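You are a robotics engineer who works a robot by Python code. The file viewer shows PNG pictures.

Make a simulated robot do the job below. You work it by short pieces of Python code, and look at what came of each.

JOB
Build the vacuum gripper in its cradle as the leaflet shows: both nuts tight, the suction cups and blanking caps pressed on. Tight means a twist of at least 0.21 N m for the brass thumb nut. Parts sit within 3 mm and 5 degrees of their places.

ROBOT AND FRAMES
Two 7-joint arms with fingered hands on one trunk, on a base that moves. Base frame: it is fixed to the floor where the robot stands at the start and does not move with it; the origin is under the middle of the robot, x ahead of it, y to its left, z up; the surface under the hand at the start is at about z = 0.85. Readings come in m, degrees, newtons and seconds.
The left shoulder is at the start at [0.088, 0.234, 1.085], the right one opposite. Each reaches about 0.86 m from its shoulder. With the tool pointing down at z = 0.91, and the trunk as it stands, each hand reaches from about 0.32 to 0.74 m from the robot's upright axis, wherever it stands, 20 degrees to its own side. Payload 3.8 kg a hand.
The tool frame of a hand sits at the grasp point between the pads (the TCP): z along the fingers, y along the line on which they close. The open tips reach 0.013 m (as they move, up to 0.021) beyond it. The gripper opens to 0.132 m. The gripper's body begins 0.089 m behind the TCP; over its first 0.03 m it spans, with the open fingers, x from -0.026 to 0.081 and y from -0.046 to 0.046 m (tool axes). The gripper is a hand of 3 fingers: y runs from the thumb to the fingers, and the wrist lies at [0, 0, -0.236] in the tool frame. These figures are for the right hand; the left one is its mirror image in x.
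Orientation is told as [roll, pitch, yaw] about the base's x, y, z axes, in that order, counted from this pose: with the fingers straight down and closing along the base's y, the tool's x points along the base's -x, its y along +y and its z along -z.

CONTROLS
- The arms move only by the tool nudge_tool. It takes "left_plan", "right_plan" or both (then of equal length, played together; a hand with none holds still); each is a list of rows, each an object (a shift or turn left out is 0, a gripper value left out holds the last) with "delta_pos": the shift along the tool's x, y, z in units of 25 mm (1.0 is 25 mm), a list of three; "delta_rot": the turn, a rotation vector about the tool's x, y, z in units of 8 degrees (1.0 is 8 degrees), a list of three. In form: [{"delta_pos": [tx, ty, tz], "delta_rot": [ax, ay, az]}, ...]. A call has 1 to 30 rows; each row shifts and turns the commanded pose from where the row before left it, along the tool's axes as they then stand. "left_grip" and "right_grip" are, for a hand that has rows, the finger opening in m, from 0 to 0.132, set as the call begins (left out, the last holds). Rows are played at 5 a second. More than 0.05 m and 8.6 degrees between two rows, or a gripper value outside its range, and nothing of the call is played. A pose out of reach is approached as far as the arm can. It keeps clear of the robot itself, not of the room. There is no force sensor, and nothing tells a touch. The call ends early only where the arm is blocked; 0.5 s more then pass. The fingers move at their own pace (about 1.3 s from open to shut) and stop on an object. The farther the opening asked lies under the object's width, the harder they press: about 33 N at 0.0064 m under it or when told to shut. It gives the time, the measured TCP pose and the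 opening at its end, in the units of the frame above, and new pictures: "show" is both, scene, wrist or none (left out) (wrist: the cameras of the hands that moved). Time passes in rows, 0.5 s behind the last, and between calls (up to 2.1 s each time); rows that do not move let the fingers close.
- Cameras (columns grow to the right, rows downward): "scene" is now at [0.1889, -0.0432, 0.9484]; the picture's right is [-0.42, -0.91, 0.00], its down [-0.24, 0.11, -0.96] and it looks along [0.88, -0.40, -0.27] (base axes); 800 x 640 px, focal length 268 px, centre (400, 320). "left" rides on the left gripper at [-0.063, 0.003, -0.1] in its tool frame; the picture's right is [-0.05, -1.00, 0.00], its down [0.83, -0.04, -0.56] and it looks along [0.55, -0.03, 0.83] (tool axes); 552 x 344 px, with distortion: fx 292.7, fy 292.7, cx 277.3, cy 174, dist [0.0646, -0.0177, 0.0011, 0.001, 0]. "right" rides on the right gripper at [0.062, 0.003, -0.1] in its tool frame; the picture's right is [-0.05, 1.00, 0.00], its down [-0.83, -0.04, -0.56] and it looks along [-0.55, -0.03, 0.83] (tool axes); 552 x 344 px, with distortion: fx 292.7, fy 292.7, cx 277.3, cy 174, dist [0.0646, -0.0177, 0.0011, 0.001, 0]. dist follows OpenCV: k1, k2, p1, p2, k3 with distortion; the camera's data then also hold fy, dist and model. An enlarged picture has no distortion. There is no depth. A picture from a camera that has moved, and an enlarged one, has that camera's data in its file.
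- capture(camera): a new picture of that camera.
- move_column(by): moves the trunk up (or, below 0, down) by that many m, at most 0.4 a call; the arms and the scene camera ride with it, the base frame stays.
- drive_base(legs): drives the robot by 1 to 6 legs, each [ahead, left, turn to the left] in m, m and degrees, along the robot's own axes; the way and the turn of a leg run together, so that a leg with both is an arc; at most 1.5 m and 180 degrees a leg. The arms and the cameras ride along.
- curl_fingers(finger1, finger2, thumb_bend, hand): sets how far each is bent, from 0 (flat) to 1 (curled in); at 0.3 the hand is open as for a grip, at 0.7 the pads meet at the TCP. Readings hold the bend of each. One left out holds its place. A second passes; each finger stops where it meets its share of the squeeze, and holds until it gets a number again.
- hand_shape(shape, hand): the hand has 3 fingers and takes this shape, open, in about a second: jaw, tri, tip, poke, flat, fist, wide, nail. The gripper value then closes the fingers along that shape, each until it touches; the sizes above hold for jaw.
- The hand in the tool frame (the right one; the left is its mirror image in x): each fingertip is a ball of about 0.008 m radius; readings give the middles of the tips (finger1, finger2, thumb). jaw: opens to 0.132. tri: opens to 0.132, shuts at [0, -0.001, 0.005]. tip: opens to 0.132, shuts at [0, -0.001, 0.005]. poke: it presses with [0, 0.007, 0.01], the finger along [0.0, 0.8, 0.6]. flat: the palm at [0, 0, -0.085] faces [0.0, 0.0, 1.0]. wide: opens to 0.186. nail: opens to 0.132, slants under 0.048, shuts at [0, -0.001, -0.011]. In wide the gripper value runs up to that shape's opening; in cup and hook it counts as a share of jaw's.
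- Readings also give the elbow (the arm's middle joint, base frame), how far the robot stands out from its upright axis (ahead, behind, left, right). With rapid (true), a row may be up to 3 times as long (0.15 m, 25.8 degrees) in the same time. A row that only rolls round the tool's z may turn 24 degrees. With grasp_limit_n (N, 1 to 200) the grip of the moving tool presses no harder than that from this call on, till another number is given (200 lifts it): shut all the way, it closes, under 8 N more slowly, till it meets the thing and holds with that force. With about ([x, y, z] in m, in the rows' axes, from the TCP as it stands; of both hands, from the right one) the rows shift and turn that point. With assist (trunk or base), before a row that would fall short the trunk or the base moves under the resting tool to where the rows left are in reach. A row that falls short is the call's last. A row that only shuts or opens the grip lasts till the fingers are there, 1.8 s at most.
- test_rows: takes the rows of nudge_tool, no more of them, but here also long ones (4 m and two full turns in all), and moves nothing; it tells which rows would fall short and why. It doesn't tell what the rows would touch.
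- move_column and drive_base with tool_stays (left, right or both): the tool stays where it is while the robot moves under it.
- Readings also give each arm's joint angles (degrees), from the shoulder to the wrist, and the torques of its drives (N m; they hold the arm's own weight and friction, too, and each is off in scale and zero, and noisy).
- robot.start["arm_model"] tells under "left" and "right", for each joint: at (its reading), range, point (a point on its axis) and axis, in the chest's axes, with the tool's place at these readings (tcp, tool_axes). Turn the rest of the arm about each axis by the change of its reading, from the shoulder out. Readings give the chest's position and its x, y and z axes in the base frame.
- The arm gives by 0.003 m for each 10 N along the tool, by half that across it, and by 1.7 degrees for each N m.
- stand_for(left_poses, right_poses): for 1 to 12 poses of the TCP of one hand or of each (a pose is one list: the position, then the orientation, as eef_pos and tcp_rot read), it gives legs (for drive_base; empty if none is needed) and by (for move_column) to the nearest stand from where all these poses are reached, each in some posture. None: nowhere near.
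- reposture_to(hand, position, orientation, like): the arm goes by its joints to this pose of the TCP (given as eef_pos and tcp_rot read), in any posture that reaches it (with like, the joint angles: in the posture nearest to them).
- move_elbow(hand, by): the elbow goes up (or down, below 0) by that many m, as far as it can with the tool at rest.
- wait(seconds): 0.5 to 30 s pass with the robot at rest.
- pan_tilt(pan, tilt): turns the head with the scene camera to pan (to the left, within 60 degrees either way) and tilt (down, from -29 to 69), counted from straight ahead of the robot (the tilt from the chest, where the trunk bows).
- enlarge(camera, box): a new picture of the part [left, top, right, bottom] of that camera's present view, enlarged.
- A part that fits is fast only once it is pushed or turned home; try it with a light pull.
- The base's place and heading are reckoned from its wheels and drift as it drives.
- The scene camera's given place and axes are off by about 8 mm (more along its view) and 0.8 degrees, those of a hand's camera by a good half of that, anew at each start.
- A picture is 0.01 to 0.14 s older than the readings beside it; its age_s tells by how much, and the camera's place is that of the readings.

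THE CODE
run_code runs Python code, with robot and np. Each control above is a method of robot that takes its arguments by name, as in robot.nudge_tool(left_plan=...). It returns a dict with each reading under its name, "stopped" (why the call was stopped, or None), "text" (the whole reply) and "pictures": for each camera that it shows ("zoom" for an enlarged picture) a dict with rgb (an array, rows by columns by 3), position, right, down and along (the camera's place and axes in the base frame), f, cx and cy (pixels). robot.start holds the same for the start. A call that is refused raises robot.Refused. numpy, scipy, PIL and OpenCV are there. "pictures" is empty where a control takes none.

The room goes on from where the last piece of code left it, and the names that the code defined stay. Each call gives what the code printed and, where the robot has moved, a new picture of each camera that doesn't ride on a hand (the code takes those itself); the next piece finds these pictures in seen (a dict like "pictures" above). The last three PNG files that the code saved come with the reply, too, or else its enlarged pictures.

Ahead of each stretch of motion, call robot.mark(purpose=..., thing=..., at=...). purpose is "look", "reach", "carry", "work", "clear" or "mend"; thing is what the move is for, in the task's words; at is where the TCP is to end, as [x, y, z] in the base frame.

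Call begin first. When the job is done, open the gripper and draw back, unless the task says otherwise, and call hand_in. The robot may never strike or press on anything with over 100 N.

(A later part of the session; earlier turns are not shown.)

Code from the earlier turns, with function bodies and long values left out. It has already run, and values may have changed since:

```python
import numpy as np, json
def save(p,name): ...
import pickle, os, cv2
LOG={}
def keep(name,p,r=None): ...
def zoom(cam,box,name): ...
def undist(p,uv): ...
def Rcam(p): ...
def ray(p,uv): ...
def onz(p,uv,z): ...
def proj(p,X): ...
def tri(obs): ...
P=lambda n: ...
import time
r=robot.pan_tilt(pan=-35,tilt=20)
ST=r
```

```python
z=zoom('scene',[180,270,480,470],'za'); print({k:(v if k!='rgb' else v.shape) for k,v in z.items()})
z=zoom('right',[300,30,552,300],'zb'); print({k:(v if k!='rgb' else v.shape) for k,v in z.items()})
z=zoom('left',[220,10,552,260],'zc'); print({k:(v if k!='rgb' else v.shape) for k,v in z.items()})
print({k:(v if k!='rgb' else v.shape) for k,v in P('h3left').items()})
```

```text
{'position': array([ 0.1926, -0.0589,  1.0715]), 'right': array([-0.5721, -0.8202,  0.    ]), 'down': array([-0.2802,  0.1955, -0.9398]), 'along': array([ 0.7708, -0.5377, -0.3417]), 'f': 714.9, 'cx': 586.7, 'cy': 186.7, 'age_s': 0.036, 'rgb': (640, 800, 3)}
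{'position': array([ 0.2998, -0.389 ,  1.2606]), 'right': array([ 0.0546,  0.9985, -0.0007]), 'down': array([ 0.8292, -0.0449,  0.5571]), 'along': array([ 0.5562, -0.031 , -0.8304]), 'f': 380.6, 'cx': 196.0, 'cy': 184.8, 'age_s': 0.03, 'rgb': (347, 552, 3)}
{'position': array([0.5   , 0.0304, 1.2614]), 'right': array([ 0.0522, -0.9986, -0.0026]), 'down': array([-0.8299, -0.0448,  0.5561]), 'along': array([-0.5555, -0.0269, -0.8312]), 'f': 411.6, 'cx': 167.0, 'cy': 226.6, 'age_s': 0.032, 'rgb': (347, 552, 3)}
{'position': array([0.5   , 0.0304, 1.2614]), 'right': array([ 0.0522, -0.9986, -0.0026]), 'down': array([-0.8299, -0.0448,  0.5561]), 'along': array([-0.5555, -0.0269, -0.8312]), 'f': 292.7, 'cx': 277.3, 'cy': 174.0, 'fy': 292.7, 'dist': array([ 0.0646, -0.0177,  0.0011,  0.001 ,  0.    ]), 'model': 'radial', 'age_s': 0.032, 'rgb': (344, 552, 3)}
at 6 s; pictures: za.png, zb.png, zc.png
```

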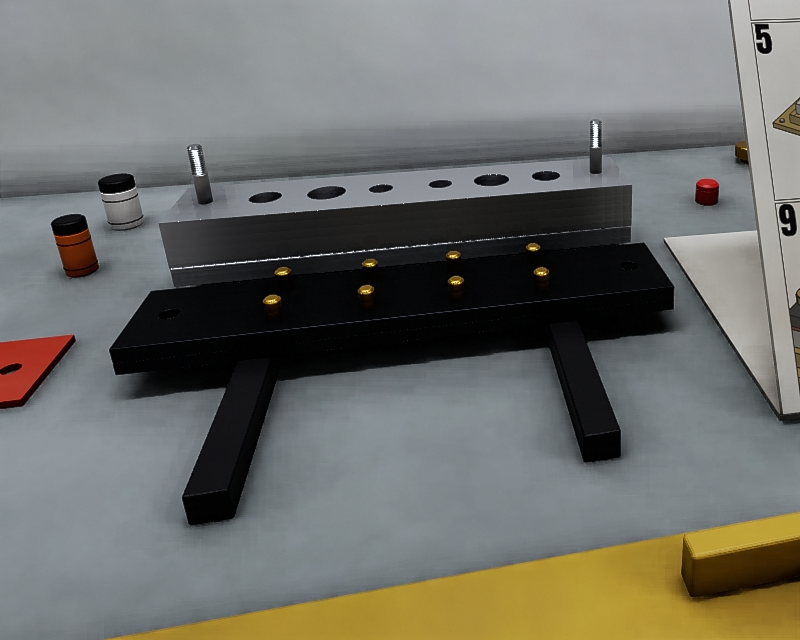

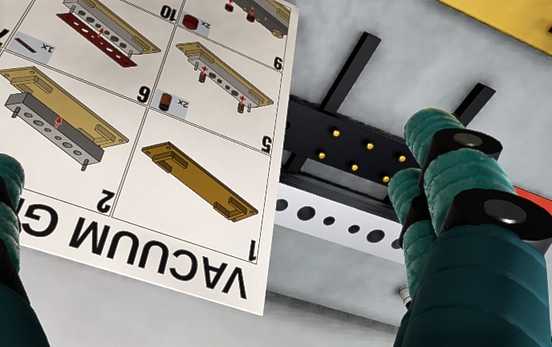

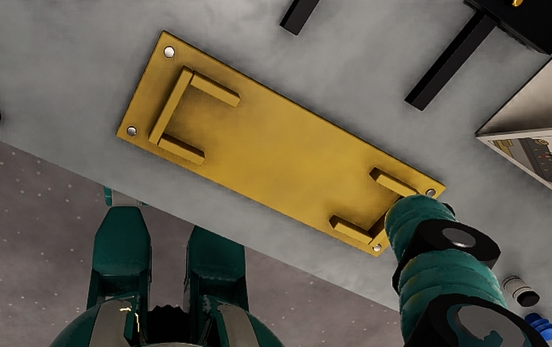

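```python
lib=r'''
import numpy as np, cv2, pickle
from PIL import Image, ImageDraw
from scipy.spatial.transform import Rotation as Rot
SZ={'scene':(800,640,268.1,400.,320.),'left':(552,344,292.7,277.3,174.),'right':(552,344,292.7,277.3,174.)}
def hires(cam,k=3,box=None):
    W,H,f0,cx0,cy0=SZ[cam]
    if box is None: box=[0,0,W,H]
    box=[int(max(0,box[0])),int(max(0,box[1])),int(min(W,box[2])),int(min(H,box[3]))]
    tw,th=W/k,H/k
    nx=int(np.ceil((box[2]-box[0])/(tw*0.93)-0.05)); ny=int(np.ceil((box[3]-box[1])/(th*0.93)-0.05))
    nx=max(nx,1); ny=max(ny,1)
    F=f0*k; CX=(cx0-box[0])*k; CY=(cy0-box[1])*k
    OW,OH=int((box[2]-box[0])*k),int((box[3]-box[1])*k)
    acc=np.zeros((OH,OW,3),np.float32); ws=np.zeros((OH,OW),np.float32); meta=None
    xs=np.linspace(box[0],box[2]-tw,nx) if nx>1 else [(box[0]+box[2]-tw)/2]
    ys=np.linspace(box[1],box[3]-th,ny) if ny>1 else [(box[1]+box[3]-th)/2]
    for y in ys:
        for x in xs:
            x=min(max(x,0),W-tw); y=min(max(y,0),H-th)
            z=robot.enlarge(camera=cam,box=[int(round(x)),int(round(y)),int(round(x+tw)),int(round(y+th))])['pictures']['zoom']
            s=F/z['f']; M=np.array([[s,0,CX-s*z['cx']],[0,s,CY-s*z['cy']]])
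            h,w=z['rgb'].shape[:2]
            wt=np.minimum.outer(np.minimum(np.arange(h)+1,h-np.arange(h)),np.minimum(np.arange(w)+1,w-np.arange(w))).astype(np.float32)**2
            im=cv2.warpAffine(z['rgb'].astype(np.float32),M,(OW,OH),flags=cv2.INTER_CUBIC,borderMode=cv2.BORDER_REPLICATE)
            wt=cv2.warpAffine(wt,M,(OW,OH))
            acc+=im*wt[...,None]; ws+=wt; meta=z
    rgb=np.clip(acc/np.maximum(ws,1e-6)[...,None],0,255).astype(np.uint8)
    return dict(rgb=rgb,position=meta['position'],right=meta['right'],down=meta['down'],along=meta['along'],f=F,cx=CX,cy=CY,cam=cam)
def view(p,box=None,out='v.png',size=900,marks=None,lines=None,gain=1.0,gamma=1.0,grid=True):
    rgb=p['rgb']; H,W=rgb.shape[:2]
    if box is None: box=[0,0,W,H]
    x0,y0,x1,y1=[float(b) for b in box]
    s=size/max(x1-x0,y1-y0)
    M=np.array([[s,0,-s*x0],[0,s,-s*y0]])
    src=rgb if s>=0.8 else cv2.GaussianBlur(rgb,(0,0),0.4/s)
    im=cv2.warpAffine(src,M,(int((x1-x0)*s),int((y1-y0)*s)),flags=cv2.INTER_CUBIC)
    im=np.clip(255*(im/255.*gain)**gamma,0,255).astype(np.uint8)
    T=lambda q:(int(round((q[0]-x0)*s*16)),int(round((q[1]-y0)*s*16)))
    for L in (lines or []):
        col=(0,255,0)
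        if isinstance(L,tuple): L,col=L
        for a,b in zip(L[:-1],L[1:]):
            if np.all(np.abs(a)<1e4) and np.all(np.abs(b)<1e4): cv2.line(im,T(a),T(b),col,1,cv2.LINE_AA,4)
    for m in (marks if marks is not None else []):
        if np.all(np.abs(m)<1e4): cv2.circle(im,T(m),48,(255,0,255),1,cv2.LINE_AA,4)
    if grid:
        st=[q for q in (5,10,20,25,50,100,200,250,500) if q*s>=70][0]
        for gx in np.arange(np.ceil(x0/st)*st,x1,st):
            X=int(round((gx-x0)*s)); cv2.line(im,(X,0),(X,8),(255,255,0),1); cv2.putText(im,str(int(gx)),(X+2,18),0,0.4,(255,255,0),1,cv2.LINE_AA)
            for gy in np.arange(np.ceil(y0/st)*st,y1,st):
                Y=int(round((gy-y0)*s)); cv2.line(im,(X-2,Y),(X+2,Y),(0,255,255),1); cv2.line(im,(X,Y-2),(X,Y+2),(0,255,255),1)
        for gy in np.arange(np.ceil(y0/st)*st,y1,st):
            Y=int(round((gy-y0)*s)); cv2.line(im,(0,Y),(8,Y),(255,255,0),1); cv2.putText(im,str(int(gy)),(10,Y+4),0,0.4,(255,255,0),1,cv2.LINE_AA)
    if out: Image.fromarray(im).save(out)
    return im
def store(name,p,r=None):
    LOG[name]=dict(p=p,r={k:v for k,v in (r or ST).items() if k not in('pictures','text')})
    with open(name+'.pkl','wb') as f: pickle.dump(LOG[name],f)
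    return p
'''
open('lib1.py','w').write(lib); exec(lib)
t0=time.time()
store('S3',hires('scene',3)); store('H3L',hires('left',3)); store('H3R',hires('right',3))
print(time.time()-t0)
view(P('S3'),out='a.png',size=1200); view(P('H3L'),out='b.png',size=1200); view(P('H3R'),out='c.png',size=1200)
```

```text
74.13666653633118
at 6 s; pictures: a.png, b.png, c.png
```

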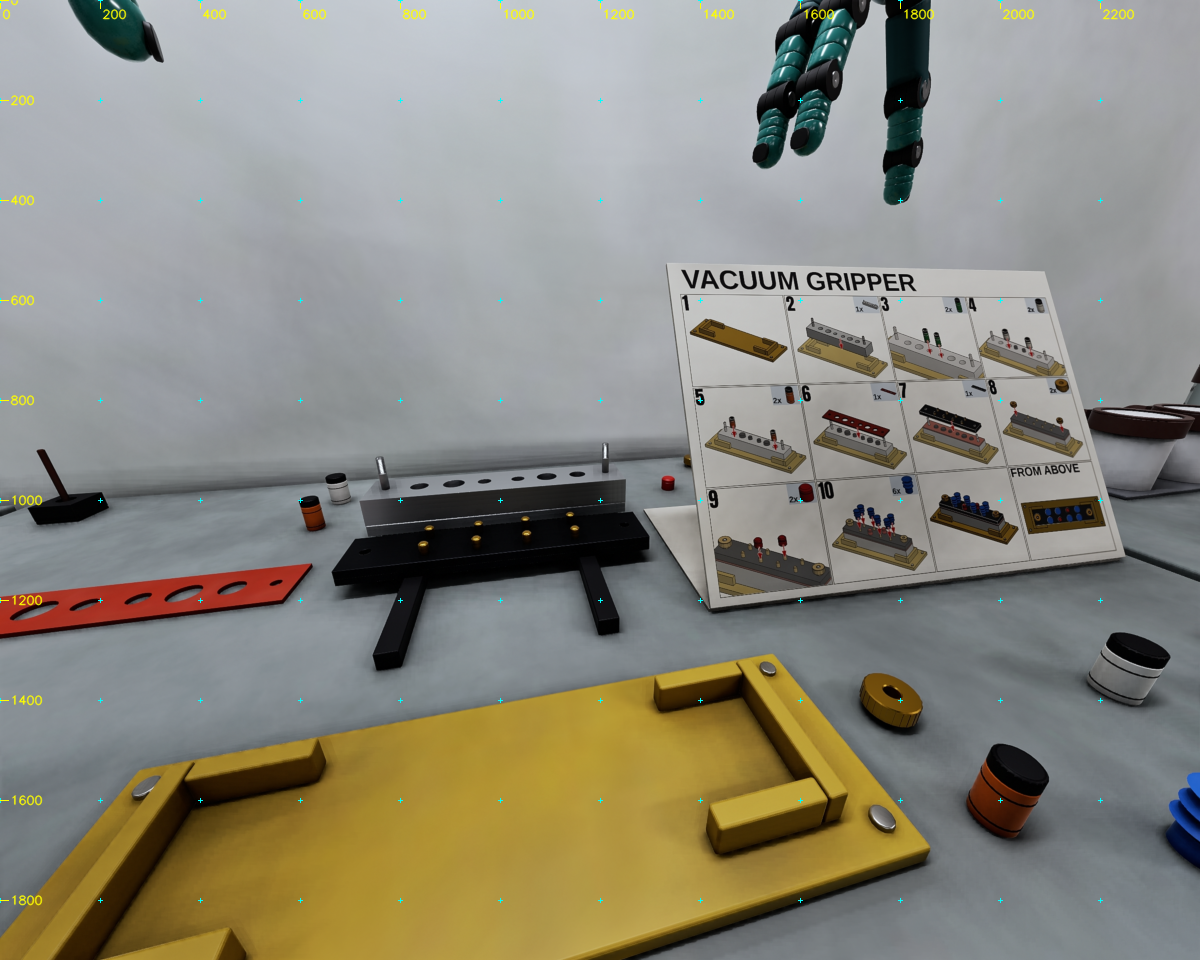

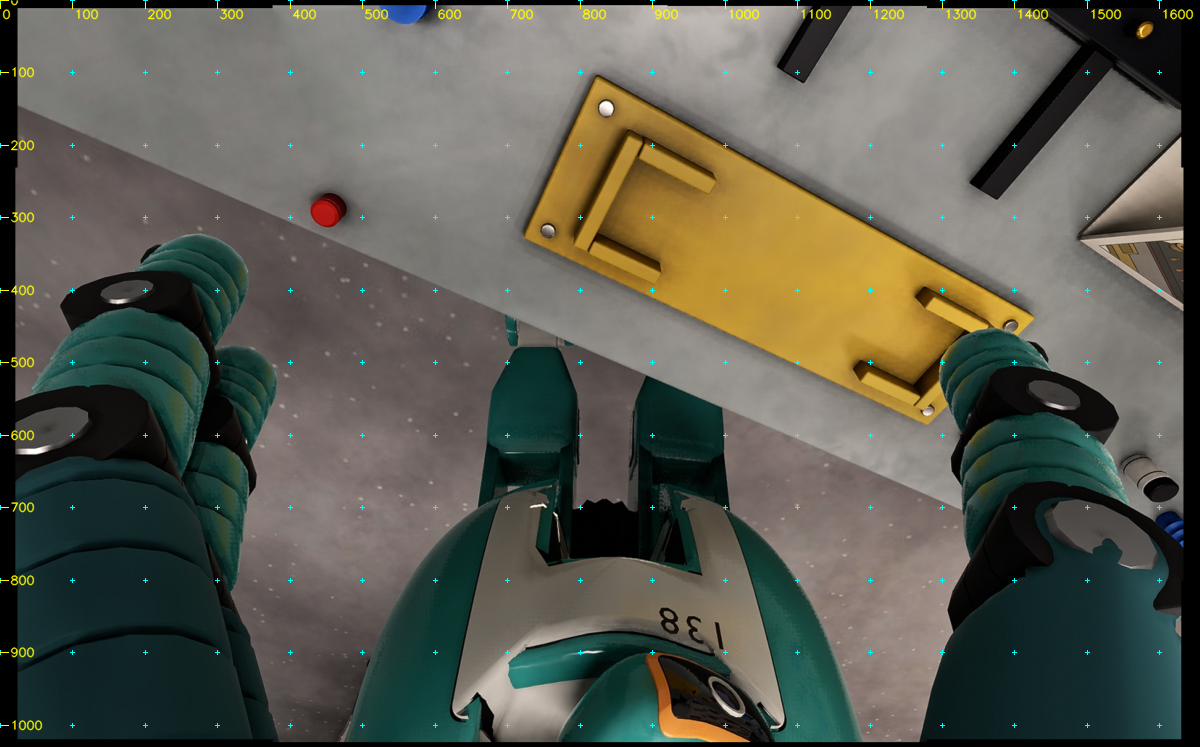

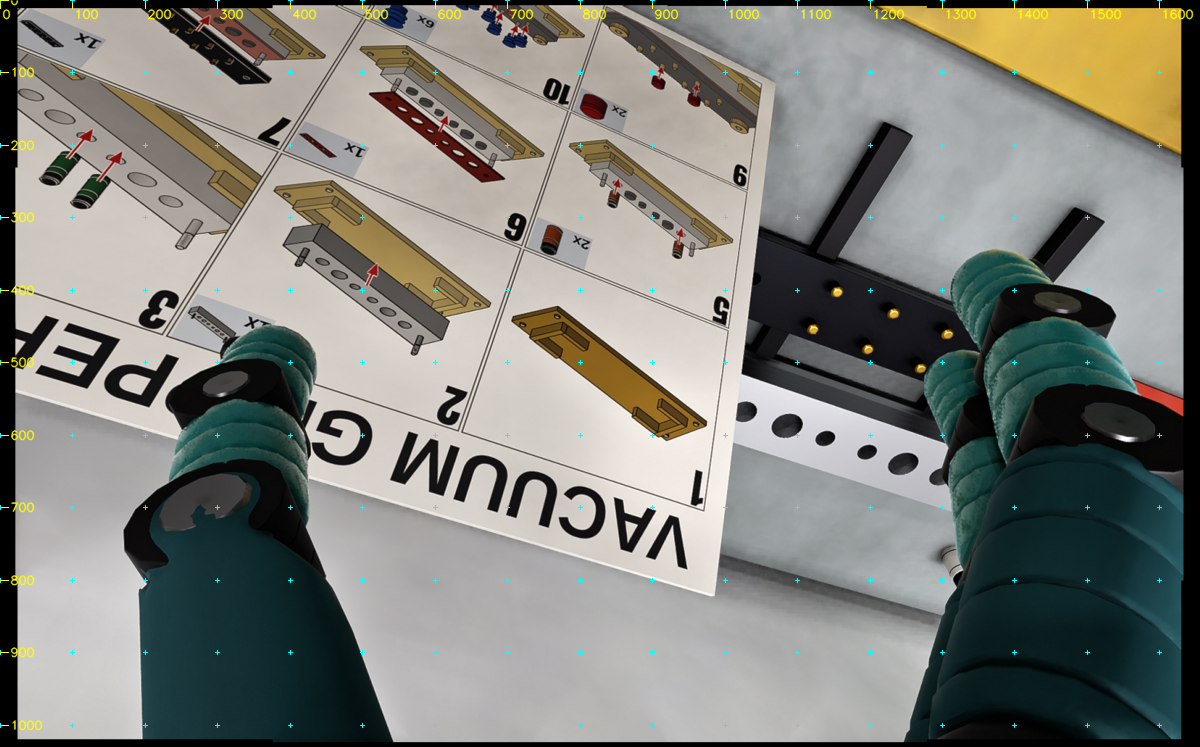

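```python
lib=r'''
def montage(items,out='m.png',half=16,cell=160,cols=7,gain=1.0,gamma=1.0):
    n=len(items); rows=(n+cols-1)//cols
    M=np.zeros((rows*cell,min(n,cols)*cell,3),np.uint8)
    for i,it in enumerate(items):
        p,uv,lab=it[:3]; h=it[3] if len(it)>3 else half
        s=cell/(2*h); A=np.array([[s,0,cell/2-s*uv[0]],[0,s,cell/2-s*uv[1]]])
        im=cv2.warpAffine(p['rgb'],A,(cell,cell),flags=cv2.INTER_CUBIC)
        im=np.clip(255*(im/255.*gain)**gamma,0,255).astype(np.uint8)
        c=cell//2
        for a,b in [((c-14,c),(c-4,c)),((c+4,c),(c+14,c)),((c,c-14),(c,c-4)),((c,c+4),(c,c+14))]: cv2.line(im,a,b,(255,0,255),1)
        cv2.putText(im,lab,(2,12),0,0.42,(0,255,255),1,cv2.LINE_AA); cv2.rectangle(im,(0,0),(cell-1,cell-1),(0,0,0),1)
        M[(i//cols)*cell:(i//cols+1)*cell,(i%cols)*cell:(i%cols+1)*cell]=im
    Image.fromarray(M).save(out)
'''
open('lib2.py','w').write(lib); exec(lib)
for n in ['s0','s1','s2','s3']: P(n)['cam']='scene'
for n in ['h0left','h3left']: P(n)['cam']='left'
for n in ['h0right','h3right']: P(n)['cam']='right'
OBS={}
def add(pic,d,s=1.0):
    for k,v in d.items(): OBS[(pic,k)]=np.array(v,float)*s
add('S3',dict(scFL=(146,787),scFR=(767,668),scNR=(882,817),crFR=(773,655),crNR=(929,849),crFL=(139,770),
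  bN1=(423,543),bN2=(476,537),bN3=(527,532),bN4=(574,527),bF2=(478,523),bF3=(525,518),bF4=(570,514),
  H1=(419,486),H2=(454,483),H3=(485,481),H4=(517,478),H5=(546,476),H6=(577,474),
  rLl=(373,655),rLr=(402,652),rRl=(597,621),rRr=(619,618),lfTL=(667,263),lfBL=(711,607),whR=(1139,645),orR=(1019,765),nutR=(891,691),stL=(379,457),stR=(605,443)),2)
add('H3L',dict(scFL=(606,108),scNL=(547.5,230.5),scFR=(1010,326),scNR=(927.5,411),crFL=(598,75),crNL=(525,236),crFR=(1033,319),crNR=(928,424),
  rLl=(778,67),rLr=(803,82),rRl=(971,183),rRr=(996,198),lfBL=(1080,239),bN4=(1145,29),whR=(1162,489),capL=(327,211)),1.38)
add('H3R',dict(rRr=(888,122),rRl=(911,134),rLr=(1077,208),rLl=(1103,221),bN4=(837,292),bN3=(894,313),bN2=(948,334),bF4=(813,329),bF3=(868,349),bF2=(921,368),
  H6=(745,411),H5=(787,425),H4=(825,438),H3=(867,452),H2=(903,463),lfTL=(715,595),lfBL=(775,83)),1.38)
add('s0',dict(scNR=(767,431),rLl=(298,329),rLr=(314,329),rRl=(458,326),rRr=(474,326),stL=(311,242),stR=(463,241),lfTL=(517,94),lfBL=(549,332),nutR=(748,365),bN1=(337,286),bN2=(371,285.5),bN3=(405,285),bN4=(438,284.5),crNR=(0,0)))
del OBS[('s0','crNR')]
add('s1',dict(scNR=(521,471),crNR=(557,487),rLl=(93,435),rLr=(119,431),rRl=(315,400),rRr=(333,398),stL=(149,311),stR=(333,307),lfTL=(367,189),lfBL=(406,391),nutR=(524,409),orR=(601,414),whR=(657,370),bN1=(172,363),bN2=(222,359),bN3=(266,355),bN4=(305,351)))
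add('s2',dict(scNL=(436,410),scFL=(496,366),crNL=(406,416),rLl=(630,369),rLr=(658,373),stL=(614,264),capL=(253,370),bN1=(663,318),bN2=(734,327)))
add('h0left',dict(scNL=(245.5,138),scFL=(278.5,69.5),crFL=(274,50),crNL=(232,141),rLl=(381,43),rLr=(398,53),rRl=(496,108),rRr=(513,119),capL=(117,126)))
add('h0right',dict(rRr=(447,74),rRl=(462,83),bN4=(412,172),bF4=(397,192),bF3=(429,202),H6=(381,244),H5=(403,251),H4=(426,257),lfBL=(378,53)))
def mont(pics,out,half):
    montage([(P(a),uv,a+' '+k,half if a[0].isupper() else half/2) for (a,k),uv in OBS.items() if a in pics],out,cell=140,cols=9,gamma=0.7)
mont(['S3'],'a.png',14); mont(['H3L','H3R'],'b.png',14); mont(['s0','s1','s2','h0left','h0right'],'c.png',14)
```

```text
at 6 s; pictures: a.png, b.png, c.png
```

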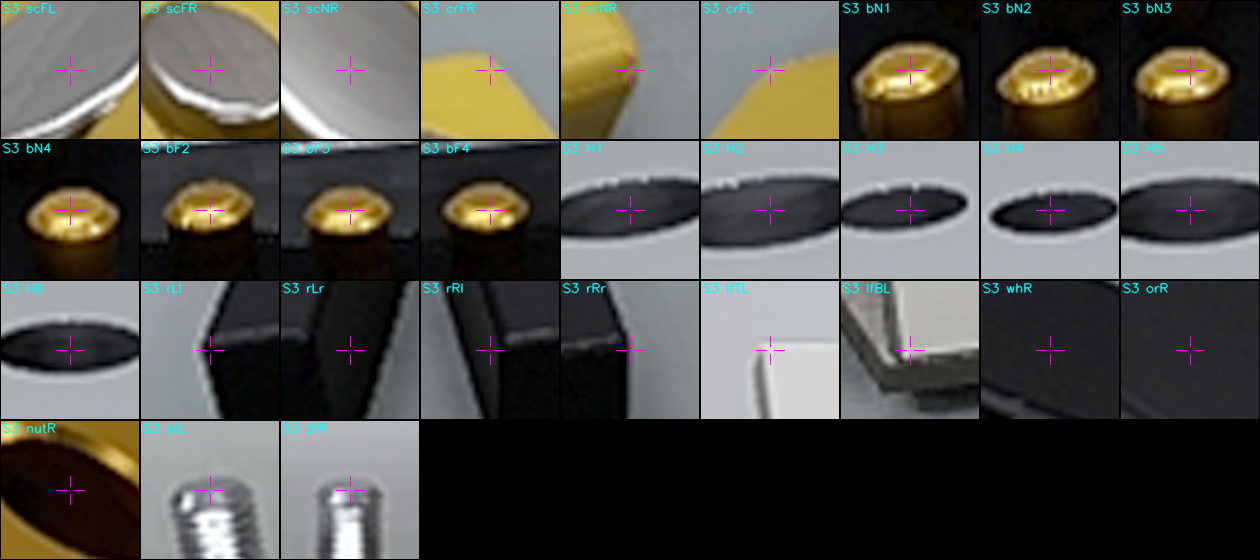

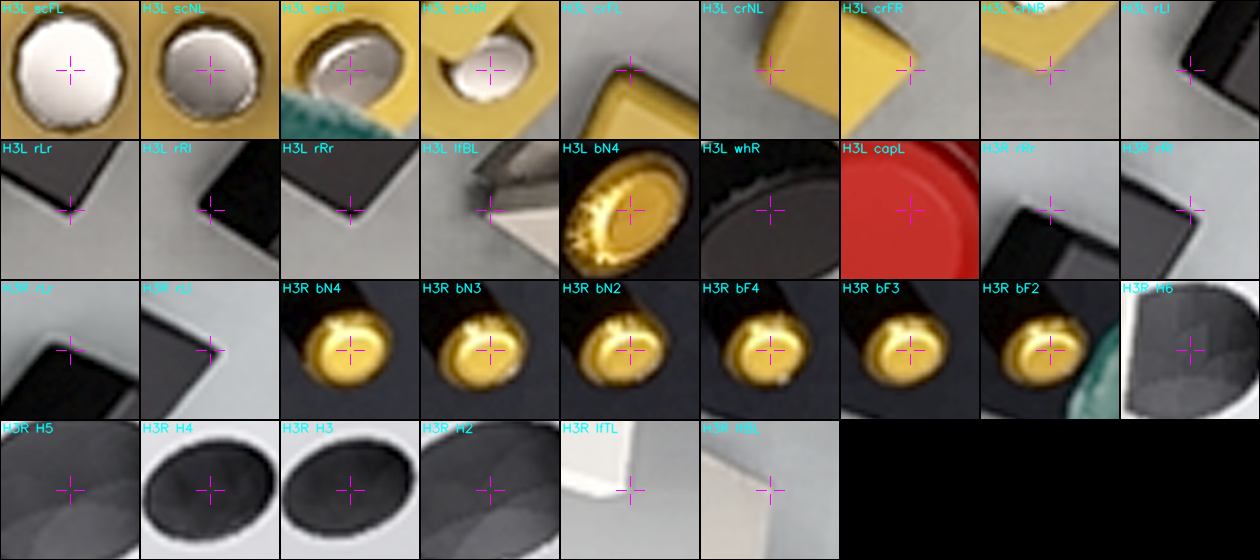

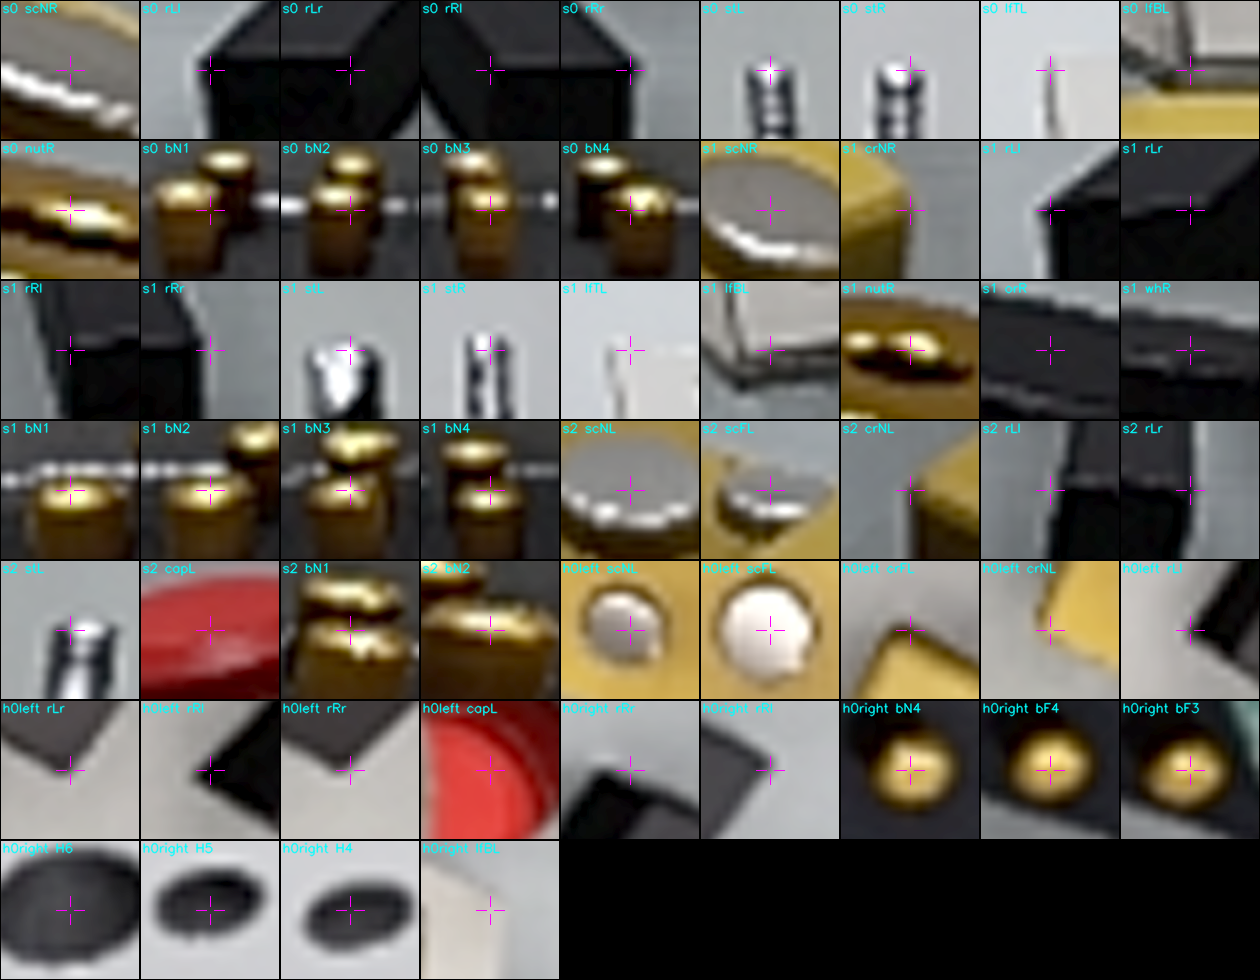

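```python
for k in [('H3L','rLl'),('H3L','rRl'),('H3R','rRr'),('H3R','rLr'),('h0left','rLl'),('h0left','rRl'),('h0right','rRr'),('H3R','H6'),('h0right','H6'),('h0right','H5'),('h0right','H4'),('h0right','bN4'),('h0right','bF4'),('h0right','bF3')]: OBS.pop(k,None)
add('h0right',dict(H5=(380.5,244),H4=(403,250.3),H3=(426.6,257.5),bN3=(412.3,172),bF3=(397,191.7),bF2=(428.6,202)))
OBS[('S3','rLr')]+=(-8,-3); OBS[('S3','rRl')]+=(2,-2); OBS[('s0','bN1')]+=(-2.3,-1.8); OBS[('s0','bN2')]+=(-1.5,-1.3);OBS[('s0','bN3')]+=(0,-1.3);OBS[('s0','bN4')]+=(1,-1.3)
OBS[('h0left','capL')]+=(-2,2.5); OBS[('H3L','capL')]+=(-2,3); OBS[('H3L','whR')]+=(1,4)
lib=r'''
from scipy.optimize import least_squares
from scipy.sparse import lil_matrix
CAL={'scene':np.zeros(6),'left':np.zeros(6),'right':np.zeros(6)}
def toolR(rot):
    return Rot.from_euler('xyz',rot,degrees=True).as_matrix()@np.diag([-1.,1,-1])
def toolrpy(R):
    return Rot.from_matrix(R@np.diag([-1.,1,-1])).as_euler('xyz',degrees=True)
def tool(r,h): return np.array(r[h+'_eef_pos'],float),toolR(r[h+'_tcp_rot'])
def applyd(p,d):
    R=Rcam(p); q=dict(p); q['position']=np.array(p['position'])+R@d[:3]
    R2=R@Rot.from_rotvec(d[3:]).as_matrix(); q['right'],q['down'],q['along']=R2.T
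    return q
def C(p):
    if isinstance(p,str): p=P(p)
    return applyd(p,CAL[p['cam']])
def BA(OBS,known={},sig=None,zc={},verbose=True,pp=0.0003,pr=0.08,extra=None):
    pics=sorted({a for a,k in OBS}); cnt={}
    for a,k in OBS: cnt[k]=cnt.get(k,0)+1
    pts=sorted(k for k in cnt if (cnt[k]>1 or k in known))
    X0=[known[k][0] if k in known else tri([(C(a),uv) for (a,kk),uv in OBS.items() if kk==k])[0] for k in pts]
    cams=['scene','left','right']; n0=18; n1=n0+6*len(pics)
    x0=np.r_[np.concatenate([CAL[c] for c in cams]),np.zeros(6*len(pics)),np.ravel(X0)]
    idx={a:[(k,pts.index(k)) for (aa,k) in OBS if aa==a and k in pts] for a in pics}
    nrm={a:undist(P(a),[OBS[(a,k)] for k,_ in idx[a]]) for a in pics if idx[a]}
    R0={a:Rcam(P(a)) for a in pics}
    sg=lambda a,k:(sig(a,k) if sig else 1.0)
    W={a:np.array([P(a)['f']/sg(a,k) for k,_ in idx[a]])[:,None] for a in pics}
    def f(x,det=False):
        X=x[n1:].reshape(-1,3); res=[]; D={}
        for i,a in enumerate(pics):
            if not idx[a]: continue
            ci=cams.index(P(a)['cam']); d=x[6*ci:6*ci+6]+x[n0+6*i:n0+6*i+6]
            pos=P(a)['position']+R0[a]@d[:3]; R=R0[a]@Rot.from_rotvec(d[3:]).as_matrix()
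            c=(X[[j for _,j in idx[a]]]-pos)@R; e=c[:,:2]/c[:,2:]-nrm[a]
            if det:
                for (k,_),ee in zip(idx[a],e): D[(a,k)]=ee*P(a)['f']
            e=e*W[a]; m=np.linalg.norm(e,axis=1,keepdims=True)+1e-9
            res.append((e*np.sqrt(2*4*(np.sqrt(1+m*m/4)-1))/m).ravel())
        if det: return D
        res.append(x[0:3]/np.array([.005,.005,.008])); res.append(x[3:6]/np.radians(.6))
        for o in (6,12): res.append(x[o:o+3]/.003); res.append(x[o+3:o+6]/np.radians(.35))
        res.append((x[n0:n1].reshape(-1,6)/np.r_[[pp]*3,[np.radians(pr)]*3]).ravel())
        for k,(X_,s) in known.items():
            if k in pts: res.append((X[pts.index(k)]-X_)/s)
        if extra: res.append(extra(dict(zip(pts,X))))
        return np.concatenate(res)
    s=least_squares(f,x0,x_scale=1e-3,max_nfev=60)
    x=s.x; cov=np.linalg.pinv(s.jac.T@s.jac); sd=np.sqrt(np.diag(cov))
    out={c:x[6*i:6*i+6] for i,c in enumerate(cams)}
    if verbose:
        print('cost',2*s.cost,'dof',len(s.fun)-len(x))
        for i,c in enumerate(cams): print(c,'mm',out[c][:3]*1e3,'+-',sd[6*i:6*i+3]*1e3,'deg',np.degrees(out[c][3:]),'+-',np.degrees(sd[6*i+3:6*i+6]))
    return out,dict(zip(pts,x[n1:].reshape(-1,3))),f(x,True),{a:x[n0+6*i:n0+6*i+6] for i,a in enumerate(pics)}
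'''
open('lib3.py','w').write(lib); exec(lib)
known={}
r3=LOG['s3']['r']; pos,R=tool(r3,'right'); tips=pos+np.array(r3['right_fingertips'])@R.T
print(proj(P('S3'),tips)/2)
add('S3',dict(t3a=(806,139),t3b=(766,153),t3c=(898,190)),2)
for k,t in zip(['t3a','t3b','t3c'],tips): known[k]=(t,0.0015)
r0=LOG['s0']['r']; pos,R=tool(r0,'right'); tips=pos+np.array(r0['right_fingertips'])@R.T
print(proj(P('s0'),tips), proj(P('s1'),tips))
add('s0',dict(t0a=(620,83),t0b=(591,97),t0c=(689,120))); add('s1',dict(t0a=(424,201),t0b=(407,205),t0c=(481,224)))
for k,t in zip(['t0a','t0b','t0c'],tips): known[k]=(t,0.0015)
pos,R=tool(r0,'left'); tips=pos+np.array(r0['left_fingertips'])@R.T
print(proj(P('s0'),tips), proj(P('s2'),tips))
add('s0',dict(l0c=(229,56))); add('s2',dict(l0c=(652,68),l0a=(408,109),l0b=(416,124)))
for k,t in zip(['l0a','l0b','l0c'],tips): known[k]=(t,0.0015)
sig=lambda a,k:(2.0 if a[0].isupper() else 1.0)*(2 if k[:2] in('t3','t0','l0') else 1)
cal,X,D,dp=BA(OBS,known,sig)
for k,v in D.items():
    if np.linalg.norm(v)>2.5*sig(*k): print(k,v)
for k,v in X.items(): print(k,v)
```

```text
[[809.65   180.3542]
 [772.5584 191.1981]
 [895.1871 220.7126]]
[[618.6816 113.0512]
 [589.234  124.1971]
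 [685.0455 143.2019]] [[434.8271 216.0286]
 [418.3887 220.1444]
 [487.074  237.3965]]
[[ -53.5981   33.1764]
 [-109.0514   -2.7555]
 [ 260.35     87.0067]] [[429.8562 145.6964]
 [422.7683 134.078 ]
 [645.5596 104.3269]]
cost 466.8858095095871 dof 155
scene mm [ 7.4914  4.6619 16.6955] +- [0.7219 1.2703 0.5863] deg [-0.8929  0.6548  0.5093] +- [0.1802 0.1456 0.0891]
left mm [-2.2188  0.0698  0.6163] +- [1.3899 1.5598 1.7754] deg [ 0.0766  0.0912 -0.2451] +- [0.2123 0.2008 0.1779]
right mm [-1.8897 -2.283  -9.5475] +- [1.7793 1.7763 1.6452] deg [ 0.1401  0.2306 -0.4188] +- [0.2337 0.216  0.2102]
('h0right', 'bN3') [29.1699 11.4198]
('h0right', 'bF3') [27.5154 10.3243]
('h0right', 'bF2') [26.0438  9.8774]
('s2', 'l0a') [8.1416 8.0467]
('s2', 'l0b') [ -4.9571 -12.5871]
H2 [ 0.6212 -0.1807  0.9036]
H3 [ 0.6079 -0.2098  0.9041]
H4 [ 0.5941 -0.242   0.9039]
H5 [ 0.5812 -0.2715  0.9036]
bF2 [ 0.5476 -0.1787  0.8857]
bF3 [ 0.5297 -0.2194  0.8862]
bF4 [ 0.511  -0.2587  0.8874]
bN1 [ 0.5355 -0.1254  0.8885]
bN2 [ 0.5187 -0.1664  0.8878]
bN3 [ 0.5013 -0.2072  0.8876]
bN4 [ 0.4834 -0.2465  0.8884]
capL [0.3518 0.2018 0.8651]
crFL [0.4411 0.0335 0.8588]
crFR [ 0.301  -0.2846  0.8593]
crNL [0.3411 0.0762 0.8582]
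crNR [ 0.2029 -0.2424  0.858 ]
l0a [0.4482 0.102  1.0586]
l0b [0.4279 0.1002 1.0534]
l0c [ 0.4395 -0.0486  1.0564]
lfBL [ 0.3598 -0.2932  0.8555]
lfTL [ 0.494  -0.3584  1.1136]
nutR [ 0.2419 -0.3053  0.8679]
orR [ 0.1909 -0.2832  0.8878]
rLl [ 0.4525 -0.0714  0.8622]
rLr [ 0.4449 -0.0847  0.8633]
rRl [ 0.392  -0.2081  0.8633]
rRr [ 0.3854 -0.2221  0.8628]
scFL [0.4244 0.0272 0.8621]
scFR [ 0.2957 -0.2689  0.862 ]
scNL [0.3473 0.0604 0.8616]
scNR [ 0.2189 -0.2354  0.8627]
stL [ 0.6511 -0.118   0.9382]
stR [ 0.551  -0.3319  0.9388]
t0a [ 0.3513 -0.3179  1.0553]
t0b [ 0.3746 -0.3188  1.0558]
t0c [ 0.3631 -0.4667  1.0576]
t3a [ 0.351  -0.3173  1.1543]
t3b [ 0.3751 -0.3177  1.1548]
t3c [ 0.3625 -0.4661  1.1565]
whR [ 0.1667 -0.4355  0.886 ]
at 6 s; pictures: none, as the robot has not moved
```

```python
a,b,c=OBS.pop(('h0right','bN3')),OBS.pop(('h0right','bF3')),OBS.pop(('h0right','bF2'))
OBS[('h0right','bN4')]=a; OBS[('h0right','bF4')]=b; OBS[('h0right','bF3')]=c
OBS[('s2','l0a')],OBS[('s2','l0b')]=OBS[('s2','l0b')],OBS[('s2','l0a')]
cal,X,D,dp=BA(OBS,known,sig)
for k,v in D.items():
    if np.linalg.norm(v)>1.5*sig(*k): print(k,v)
for k,v in dp.items(): print(k,v[:3]*1e3,np.degrees(v[3:]))
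for k,v in X.items(): print(k,v)
```

```text
cost 75.84194182455253 dof 155
scene mm [ 7.5778  4.191  16.586 ] +- [0.7082 1.2498 0.5739] deg [-0.9189  0.6507  0.5381] +- [0.1797 0.1445 0.0884]
left mm [-2.1232  0.4052  0.786 ] +- [1.3824 1.5501 1.7596] deg [ 0.0687  0.0936 -0.2618] +- [0.2122 0.2005 0.1771]
right mm [-1.8341 -2.1519 -8.4948] +- [1.7522 1.7446 1.6198] deg [ 0.2212  0.2353 -0.407 ] +- [0.2323 0.2154 0.209 ]
('s0', 'l0c') [-1.419  -2.9672]
('s1', 'lfBL') [-2.173   0.4674]
H3L [ 0.1008 -0.0091  0.0203] [ 0.0063  0.0641 -0.0014]
H3R [-0.0231 -0.0698 -0.0421] [ 0.0405  0.0018 -0.0285]
S3 [-0.0695  0.0769 -0.0728] [-0.0717  0.0091  0.0204]
h0left [-0.122   0.0132 -0.0124] [-0.0027 -0.0592 -0.0123]
h0right [ 0.0047  0.0483 -0.0429] [-0.0289  0.0105  0.0072]
s0 [ 0.0496 -0.1282 -0.0769] [ 0.0267 -0.0034 -0.002 ]
s1 [0.0024 0.1116 0.1567] [-0.0034 -0.0047 -0.0188]
s2 [ 0.0447 -0.0452  0.0164] [0.0321 0.0105 0.0099]
H2 [ 0.6202 -0.1806  0.904 ]
H3 [ 0.6075 -0.2099  0.9039]
H4 [ 0.5936 -0.2421  0.9037]
H5 [ 0.5807 -0.2715  0.9035]
bF2 [ 0.5456 -0.1778  0.8877]
bF3 [ 0.5278 -0.2182  0.8881]
bF4 [ 0.5102 -0.2584  0.8879]
bN1 [ 0.5351 -0.1254  0.8889]
bN2 [ 0.5182 -0.1662  0.8883]
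bN3 [ 0.5001 -0.2064  0.8887]
bN4 [ 0.483  -0.2463  0.8887]
capL [0.3516 0.2014 0.8658]
crFL [0.4407 0.0334 0.8595]
crFR [ 0.3009 -0.2844  0.8597]
crNL [0.3409 0.0761 0.8589]
crNR [ 0.2028 -0.2423  0.8583]
l0a [0.4497 0.1014 1.0556]
l0b [0.4265 0.1013 1.0557]
l0c [ 0.4393 -0.0487  1.0567]
lfBL [ 0.3597 -0.2932  0.8557]
lfTL [ 0.4934 -0.3581  1.1135]
nutR [ 0.2418 -0.3051  0.8683]
orR [ 0.1908 -0.2831  0.8881]
rLl [ 0.4522 -0.0713  0.8627]
rLr [ 0.4446 -0.0846  0.8638]
rRl [ 0.3921 -0.2082  0.8635]
rRr [ 0.3852 -0.222   0.8632]
scFL [0.4241 0.0272 0.8627]
scFR [ 0.2955 -0.2687  0.8624]
scNL [0.3471 0.0602 0.8622]
scNR [ 0.2188 -0.2353  0.8631]
stL [ 0.6506 -0.118   0.9386]
stR [ 0.5505 -0.3316  0.9391]
t0a [ 0.3512 -0.3179  1.0554]
t0b [ 0.3745 -0.3188  1.0559]
t0c [ 0.363  -0.4667  1.0577]
t3a [ 0.3509 -0.3173  1.1544]
t3b [ 0.375  -0.3178  1.1549]
t3c [ 0.3624 -0.4661  1.1565]
whR [ 0.1666 -0.4354  0.8862]
at 6 s; pictures: none, as the robot has not moved
```

```python
CAL.update(cal)
TH=np.radians(-23.5); RT=np.array([[np.cos(TH),-np.sin(TH),0],[np.sin(TH),np.cos(TH),0],[0,0,1]])
T2B=lambda q:np.array(q,float)@RT.T
B2T=lambda q:np.array(q,float)@RT
for k in ['scFL','scFR','scNL','scNR','crFL','crFR','crNL','crNR','stL','stR','H2','H3','H4','H5','bN1','bN4','bF4','lfBL','lfTL','nutR','orR','whR','capL','rLl','rRr']: print(k,B2T(X[k]))
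ZT=0.851
for n,pic,uv,z in [('cupR1','s1',(722,470),ZT),('cupR2','s1',(742,403),ZT),('greenR','s1',(785,438),ZT),('capBack','S3',(1336,958),0.866),('nutBack','S3',(1378,922),0.862),('orangeL','S3',(620,998),0.888),('whiteL','S3',(672,953),0.886),('pin','S3',(150,1040),ZT),('gasketL','s2',(387,309),0.854),('gasketR','S3',(623,1128),0.854),('gasketR2','S3',(564,1204),0.854),('leafletR','S3',(2250,1118),ZT),('leafletFootBack','S3',(1288,1018),0.853),('cupL','s2',(394,347),ZT),('edge1','s2',(160,330),ZT),('edge2','s2',(405,630),ZT),('back','S3',(1000,935),ZT),('seam','S3',(2380,1155),ZT)]:
    print(n,B2T(onz(C(pic),uv,z)))
lib=r'''
def ortho(p,z,ub,vb,res=0.001):
    # top view, u up, v to the left
    us=np.arange(ub[1],ub[0],-res); vs=np.arange(vb[1],vb[0],-res)
    V,U=np.meshgrid(vs,us); Xb=T2B(np.c_[U.ravel(),V.ravel(),np.full(U.size,z)])
    c=(Xb-p['position'])@Rcam(p); uv=proj(p,Xb); uv[c[:,2]<0.25*np.linalg.norm(c,axis=1)]=-10
    return cv2.remap(p['rgb'],uv[:,0].reshape(U.shape).astype(np.float32),uv[:,1].reshape(U.shape).astype(np.float32),cv2.INTER_CUBIC)
def showortho(p,z,ub,vb,res=0.001,out='o.png',step=0.05,gamma=1.0,lines=None):
    im=ortho(p,z,ub,vb,res); im=(255*(im/255.)**gamma).astype(np.uint8)
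    px=lambda u,v:(int(round((vb[1]-v)/res)),int(round((ub[1]-u)/res)))
    for u in np.arange(np.ceil(ub[0]/step)*step,ub[1],step):
        cv2.putText(im,'%.3f'%u,(2,px(u,0)[1]+4),0,0.4,(255,255,0),1,cv2.LINE_AA)
        for v in np.arange(np.ceil(vb[0]/step)*step,vb[1],step): cv2.drawMarker(im,px(u,v),(0,255,255),cv2.MARKER_CROSS,5,1)
    for v in np.arange(np.ceil(vb[0]/step)*step,vb[1],step): cv2.putText(im,'%.3f'%v,(px(0,v)[0]-18,12),0,0.4,(255,255,0),1,cv2.LINE_AA)
    for L in (lines or []):
        L=np.array(L); q=np.round(np.c_[(vb[1]-L[:,1])/res,(ub[1]-L[:,0])/res]*16).astype(np.int32)
        cv2.polylines(im,[q],False,(255,0,255),1,cv2.LINE_AA,4)
    if out: Image.fromarray(im).save(out)
    return im
'''
open('lib4.py','w').write(lib); exec(lib)
showortho(C('S3'),ZT,(0.15,1.0),(-0.65,0.65),0.001,'a.png',0.1);
```

```text
scFL [0.3781 0.194  0.8627]
scFR [ 0.3782 -0.1286  0.8624]
scNL [0.2943 0.1936 0.8622]
scNR [ 0.2945 -0.1286  0.8631]
crFL [0.3908 0.2064 0.8595]
crFR [ 0.3893 -0.1409  0.8597]
crNL [0.2823 0.2057 0.8589]
crNR [ 0.2826 -0.1413  0.8583]
stL [0.6437 0.1512 0.9386]
stR [ 0.6371 -0.0846  0.9391]
H2 [0.6408 0.0817 0.904 ]
H3 [0.6408 0.0498 0.9039]
H4 [0.6409 0.0146 0.9037]
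H5 [ 0.6409 -0.0175  0.9035]
bN1 [0.5408 0.0984 0.8889]
bN4 [ 0.5412 -0.0333  0.8887]
bF4 [ 0.5709 -0.0335  0.8879]
lfBL [ 0.4468 -0.1254  0.8557]
lfTL [ 0.5953 -0.1317  1.1135]
nutR [ 0.3434 -0.1834  0.8683]
orR [ 0.2879 -0.1835  0.8881]
whR [ 0.3264 -0.3328  0.8862]
capL [0.2421 0.3249 0.8658]
rLl [0.4431 0.1149 0.8627]
rRr [ 0.4417 -0.05    0.8632]
cupR1 [ 0.2585 -0.2559  0.851 ]
cupR2 [ 0.2949 -0.4187  0.851 ]
greenR [ 0.256  -0.3512  0.851 ]
capBack [ 0.697  -0.1866  0.866 ]
nutBack [ 0.7753 -0.2524  0.862 ]
orangeL [0.6717 0.237  0.888 ]
whiteL [0.7498 0.2393 0.886 ]
pin [0.7618 0.5303 0.851 ]
gasketL [0.5301 0.4728 0.854 ]
gasketR [0.5887 0.2105 0.854 ]
gasketR2 [0.5311 0.2091 0.854 ]
leafletR [ 0.4322 -0.5492  0.851 ]
leafletFootBack [ 0.6382 -0.1335  0.853 ]
cupL [0.3833 0.3129 0.851 ]
edge1 [0.2174 0.6131 0.851 ]
edge2 [0.2165 0.1482 0.851 ]
back [0.8435 0.0416 0.851 ]
seam [ 0.398  -0.5627  0.851 ]
at 6 s; pictures: a.png
```

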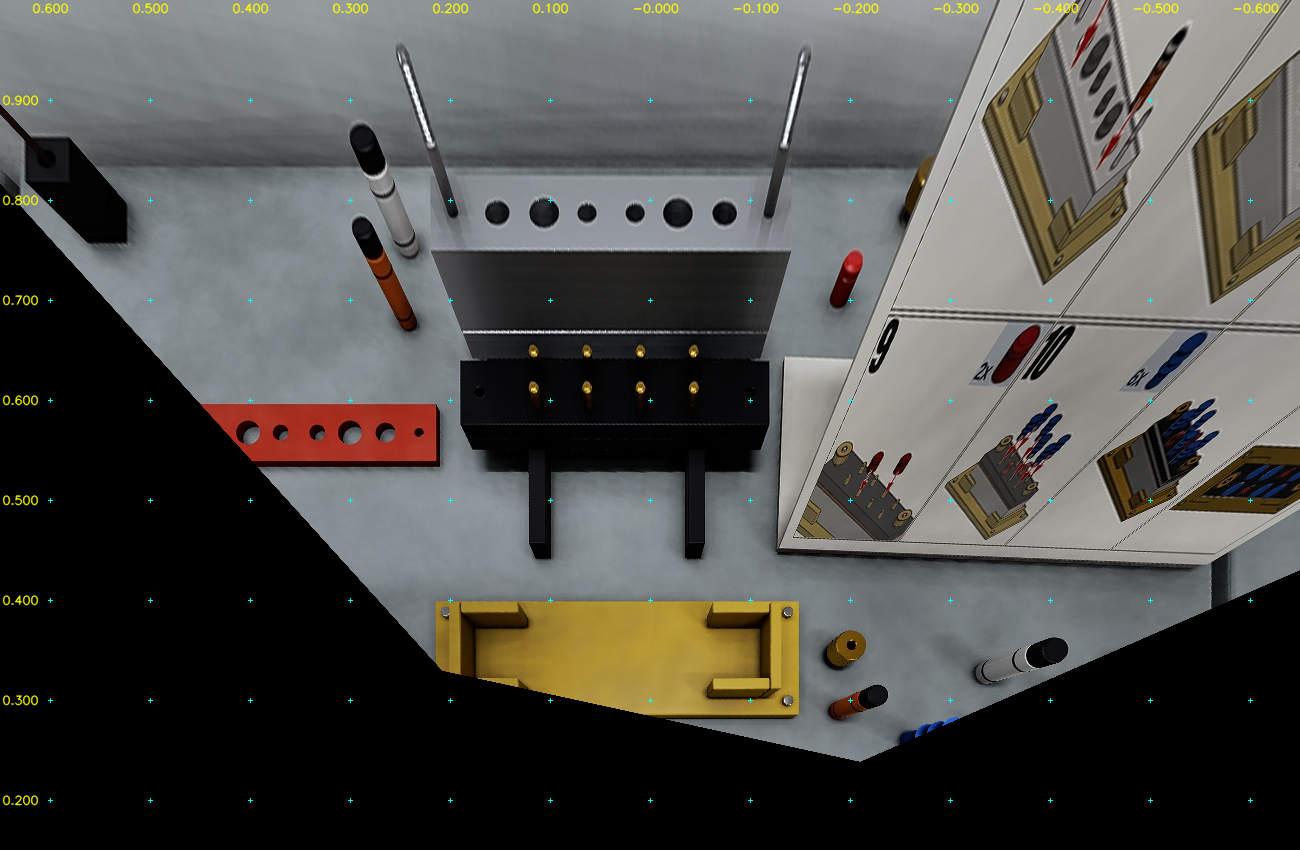

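```python
lib=r'''
AM=robot.start['arm_model']
def fk(h,q,full=False):
    m=AM[h]; R=np.eye(3); t=np.zeros(3); pts=[]; axs=[]
    for i in range(7):
        a=np.array(m['axis'][i]); a=a/np.linalg.norm(a); p=np.array(m['point'][i])
        pts.append(R@p+t); axs.append(R@a)
        Ri=Rot.from_rotvec(a*np.radians(q[i]-m['at'][i])).as_matrix()
        t=R@(p-Ri@p)+t; R=R@Ri
    pos=R@np.array(m['tcp'])+t; Rt=R@np.array(m['tool_axes']).T
    return (pos,Rt,np.array(pts),np.array(axs)) if full else (pos,Rt)
def chest(r): return np.array(r['chest position']),np.array(r['chest axes']).T
def ik(h,pos,R,ch,q0,mid=0.02,it=80):
    cp,cR=ch; p=cR.T@(np.array(pos)-cp); Rd=cR.T@R; rg=np.array(AM[h]['range']); q=np.array(q0,float); c=rg.mean(1); w=(rg[:,1]-rg[:,0])/2
    for k in range(it):
        x,Rt,pts,axs=fk(h,q,True); e=np.r_[p-x,0.2*Rot.from_matrix(Rd@Rt.T).as_rotvec()]
        J=np.r_[np.cross(axs,x-pts).T,0.2*axs.T]
        Jp=J.T@np.linalg.inv(J@J.T+1e-4*np.eye(6)); g=-((q-c)/w)**5
        dq=Jp@e+(np.eye(7)-Jp@J)@g*(mid*8 if k<it-12 else 0)
        dq*=min(1,0.3/np.abs(dq).max()); q=np.clip(q+np.degrees(dq),rg[:,0],rg[:,1])
    x,Rt,pts,axs=fk(h,q,True); err=np.linalg.norm(np.r_[p-x,0.2*Rot.from_matrix(Rd@Rt.T).as_rotvec()])
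    return q,err,np.min(np.minimum(q-rg[:,0],rg[:,1]-q)),pts@cR.T+cp
'''
open('lib5.py','w').write(lib); exec(lib)
r=ST
for h in ['left','right']:
    x,Rt,pts,axs=fk(h,r[h+'_joint angles'],True); cp,cR=chest(r); print(cR@x+cp,r[h+'_eef_pos'],toolrpy(cR@Rt)); print(pts@cR.T+cp)
def chcol(c,u=0,v=0.03):
    f=c/0.1; pit=np.radians(26.8+(8.9-26.8)*f)
    return np.array([u+0.0405-0.0515*f,v,1.0741+0.1044*f]),Rot.from_euler('y',pit).as_matrix()
q0={'left':robot.start['left_joint angles'],'right':robot.start['right_joint angles']}
tests=[('left','body',[0.641,0.033,0.893],90),('left','cradle',[0.336,0.033,0.89],90),('left','cradle0',[0.336,0.1,0.92],0),('left','cradleHi',[0.336,0.033,1.0],90),('left','white',[0.755,0.24,0.882],0),('left','capL',[0.242,0.325,0.866],0),
('right','cradle',[0.336,0.033,0.92],90),('right','cradle180',[0.336,0.033,0.92],180),('right','cradle-90',[0.336,0.033,0.92],-90),('right','cradle0',[0.336,0.033,0.92],0),('right','cup',[0.255,-0.26,0.88],180),('right','nutB',[0.78,-0.255,0.866],180)]
for c in [0,0.05,0.1]:
  for u in [-0.05,0,0.05]:
    out=[]
    for h,n,p,y in tests:
        qq=list(q0[h]); qq[6]=0
        q,e,m,pts=ik(h,p,toolR([0,0,y]),chcol(c,u),qq)
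        out.append('%s:%s'%(h[0]+n,('%d'%m if e<0.001 else 'X%d'%(e*1000))))
    print(c,u,' '.join(out))
```

```text
[0.4387 0.0251 1.1607] [0.4394, 0.0256, 1.1595] [ 0.1264  0.0809 -0.0854]
[[0.0088 0.1729 1.1754]
 [0.0318 0.234  1.1977]
 [0.1228 0.2571 1.2211]
 [0.3396 0.2835 1.2855]
 [0.3899 0.2072 1.3254]
 [0.439  0.0245 1.3971]
 [0.4389 0.0246 1.3421]]
[ 0.3629 -0.393   1.1616] [0.3629, -0.3914, 1.1603] [-0.0598 -0.2078 -0.0439]
[[ 0.0088 -0.1749  1.1754]
 [ 0.0096 -0.2439  1.1753]
 [ 0.0189 -0.3079  1.2472]
 [ 0.0697 -0.4528  1.4152]
 [ 0.1687 -0.4462  1.4244]
 [ 0.3621 -0.3927  1.398 ]
 [ 0.3623 -0.3927  1.343 ]]
0 -0.05 lbody:X21 lcradle:28 lcradle0:20 lcradleHi:26 lwhite:X73 lcapL:X29 rcradle:X148 rcradle180:X148 rcradle-90:X148 rcradle0:X140 rcup:X10 rnutB:X466
0 0 lbody:26 lcradle:19 lcradle0:11 lcradleHi:25 lwhite:X35 lcapL:X121 rcradle:X134 rcradle180:X134 rcradle-90:X134 rcradle0:X124 rcup:X48 rnutB:X411
0 0.05 lbody:29 lcradle:11 lcradle0:3 lcradleHi:18 lwhite:21 lcapL:X192 rcradle:X128 rcradle180:X128 rcradle-90:X128 rcradle0:X125 rcup:X104 rnutB:X299
0.05 -0.05 lbody:X41 lcradle:32 lcradle0:24 lcradleHi:33 lwhite:X103 lcapL:X4 rcradle:X185 rcradle180:X184 rcradle-90:X185 rcradle0:X177 rcup:1 rnutB:X525
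0.05 0 lbody:X1 lcradle:23 lcradle0:15 lcradleHi:26 lwhite:X60 lcapL:X63 rcradle:X168 rcradle180:X168 rcradle-90:X168 rcradle0:X155 rcup:X46 rnutB:X418
0.05 0.05 lbody:33 lcradle:15 lcradle0:6 lcradleHi:18 lwhite:X19 lcapL:X175 rcradle:X160 rcradle180:X160 rcradle-90:X160 rcradle0:X152 rcup:X93 rnutB:X358
0.1 -0.05 lbody:X58 lcradle:40 lcradle0:31 lcradleHi:38 lwhite:X133 lcapL:6 rcradle:X231 rcradle180:X231 rcradle-90:X231 rcradle0:X223 rcup:8 rnutB:X580
0.1 0 lbody:X28 lcradle:30 lcradle0:20 lcradleHi:29 lwhite:X89 lcapL:X17 rcradle:X213 rcradle180:X213 rcradle-90:X213 rcradle0:X195 rcup:X5 rnutB:X513
0.1 0.05 lbody:33 lcradle:21 lcradle0:11 lcradleHi:20 lwhite:X43 lcapL:X80 rcradle:X201 rcradle180:X201 rcradle-90:X201 rcradle0:X182 rcup:X64 rnutB:X425
at 6 s; pictures: none, as the robot has not moved
```

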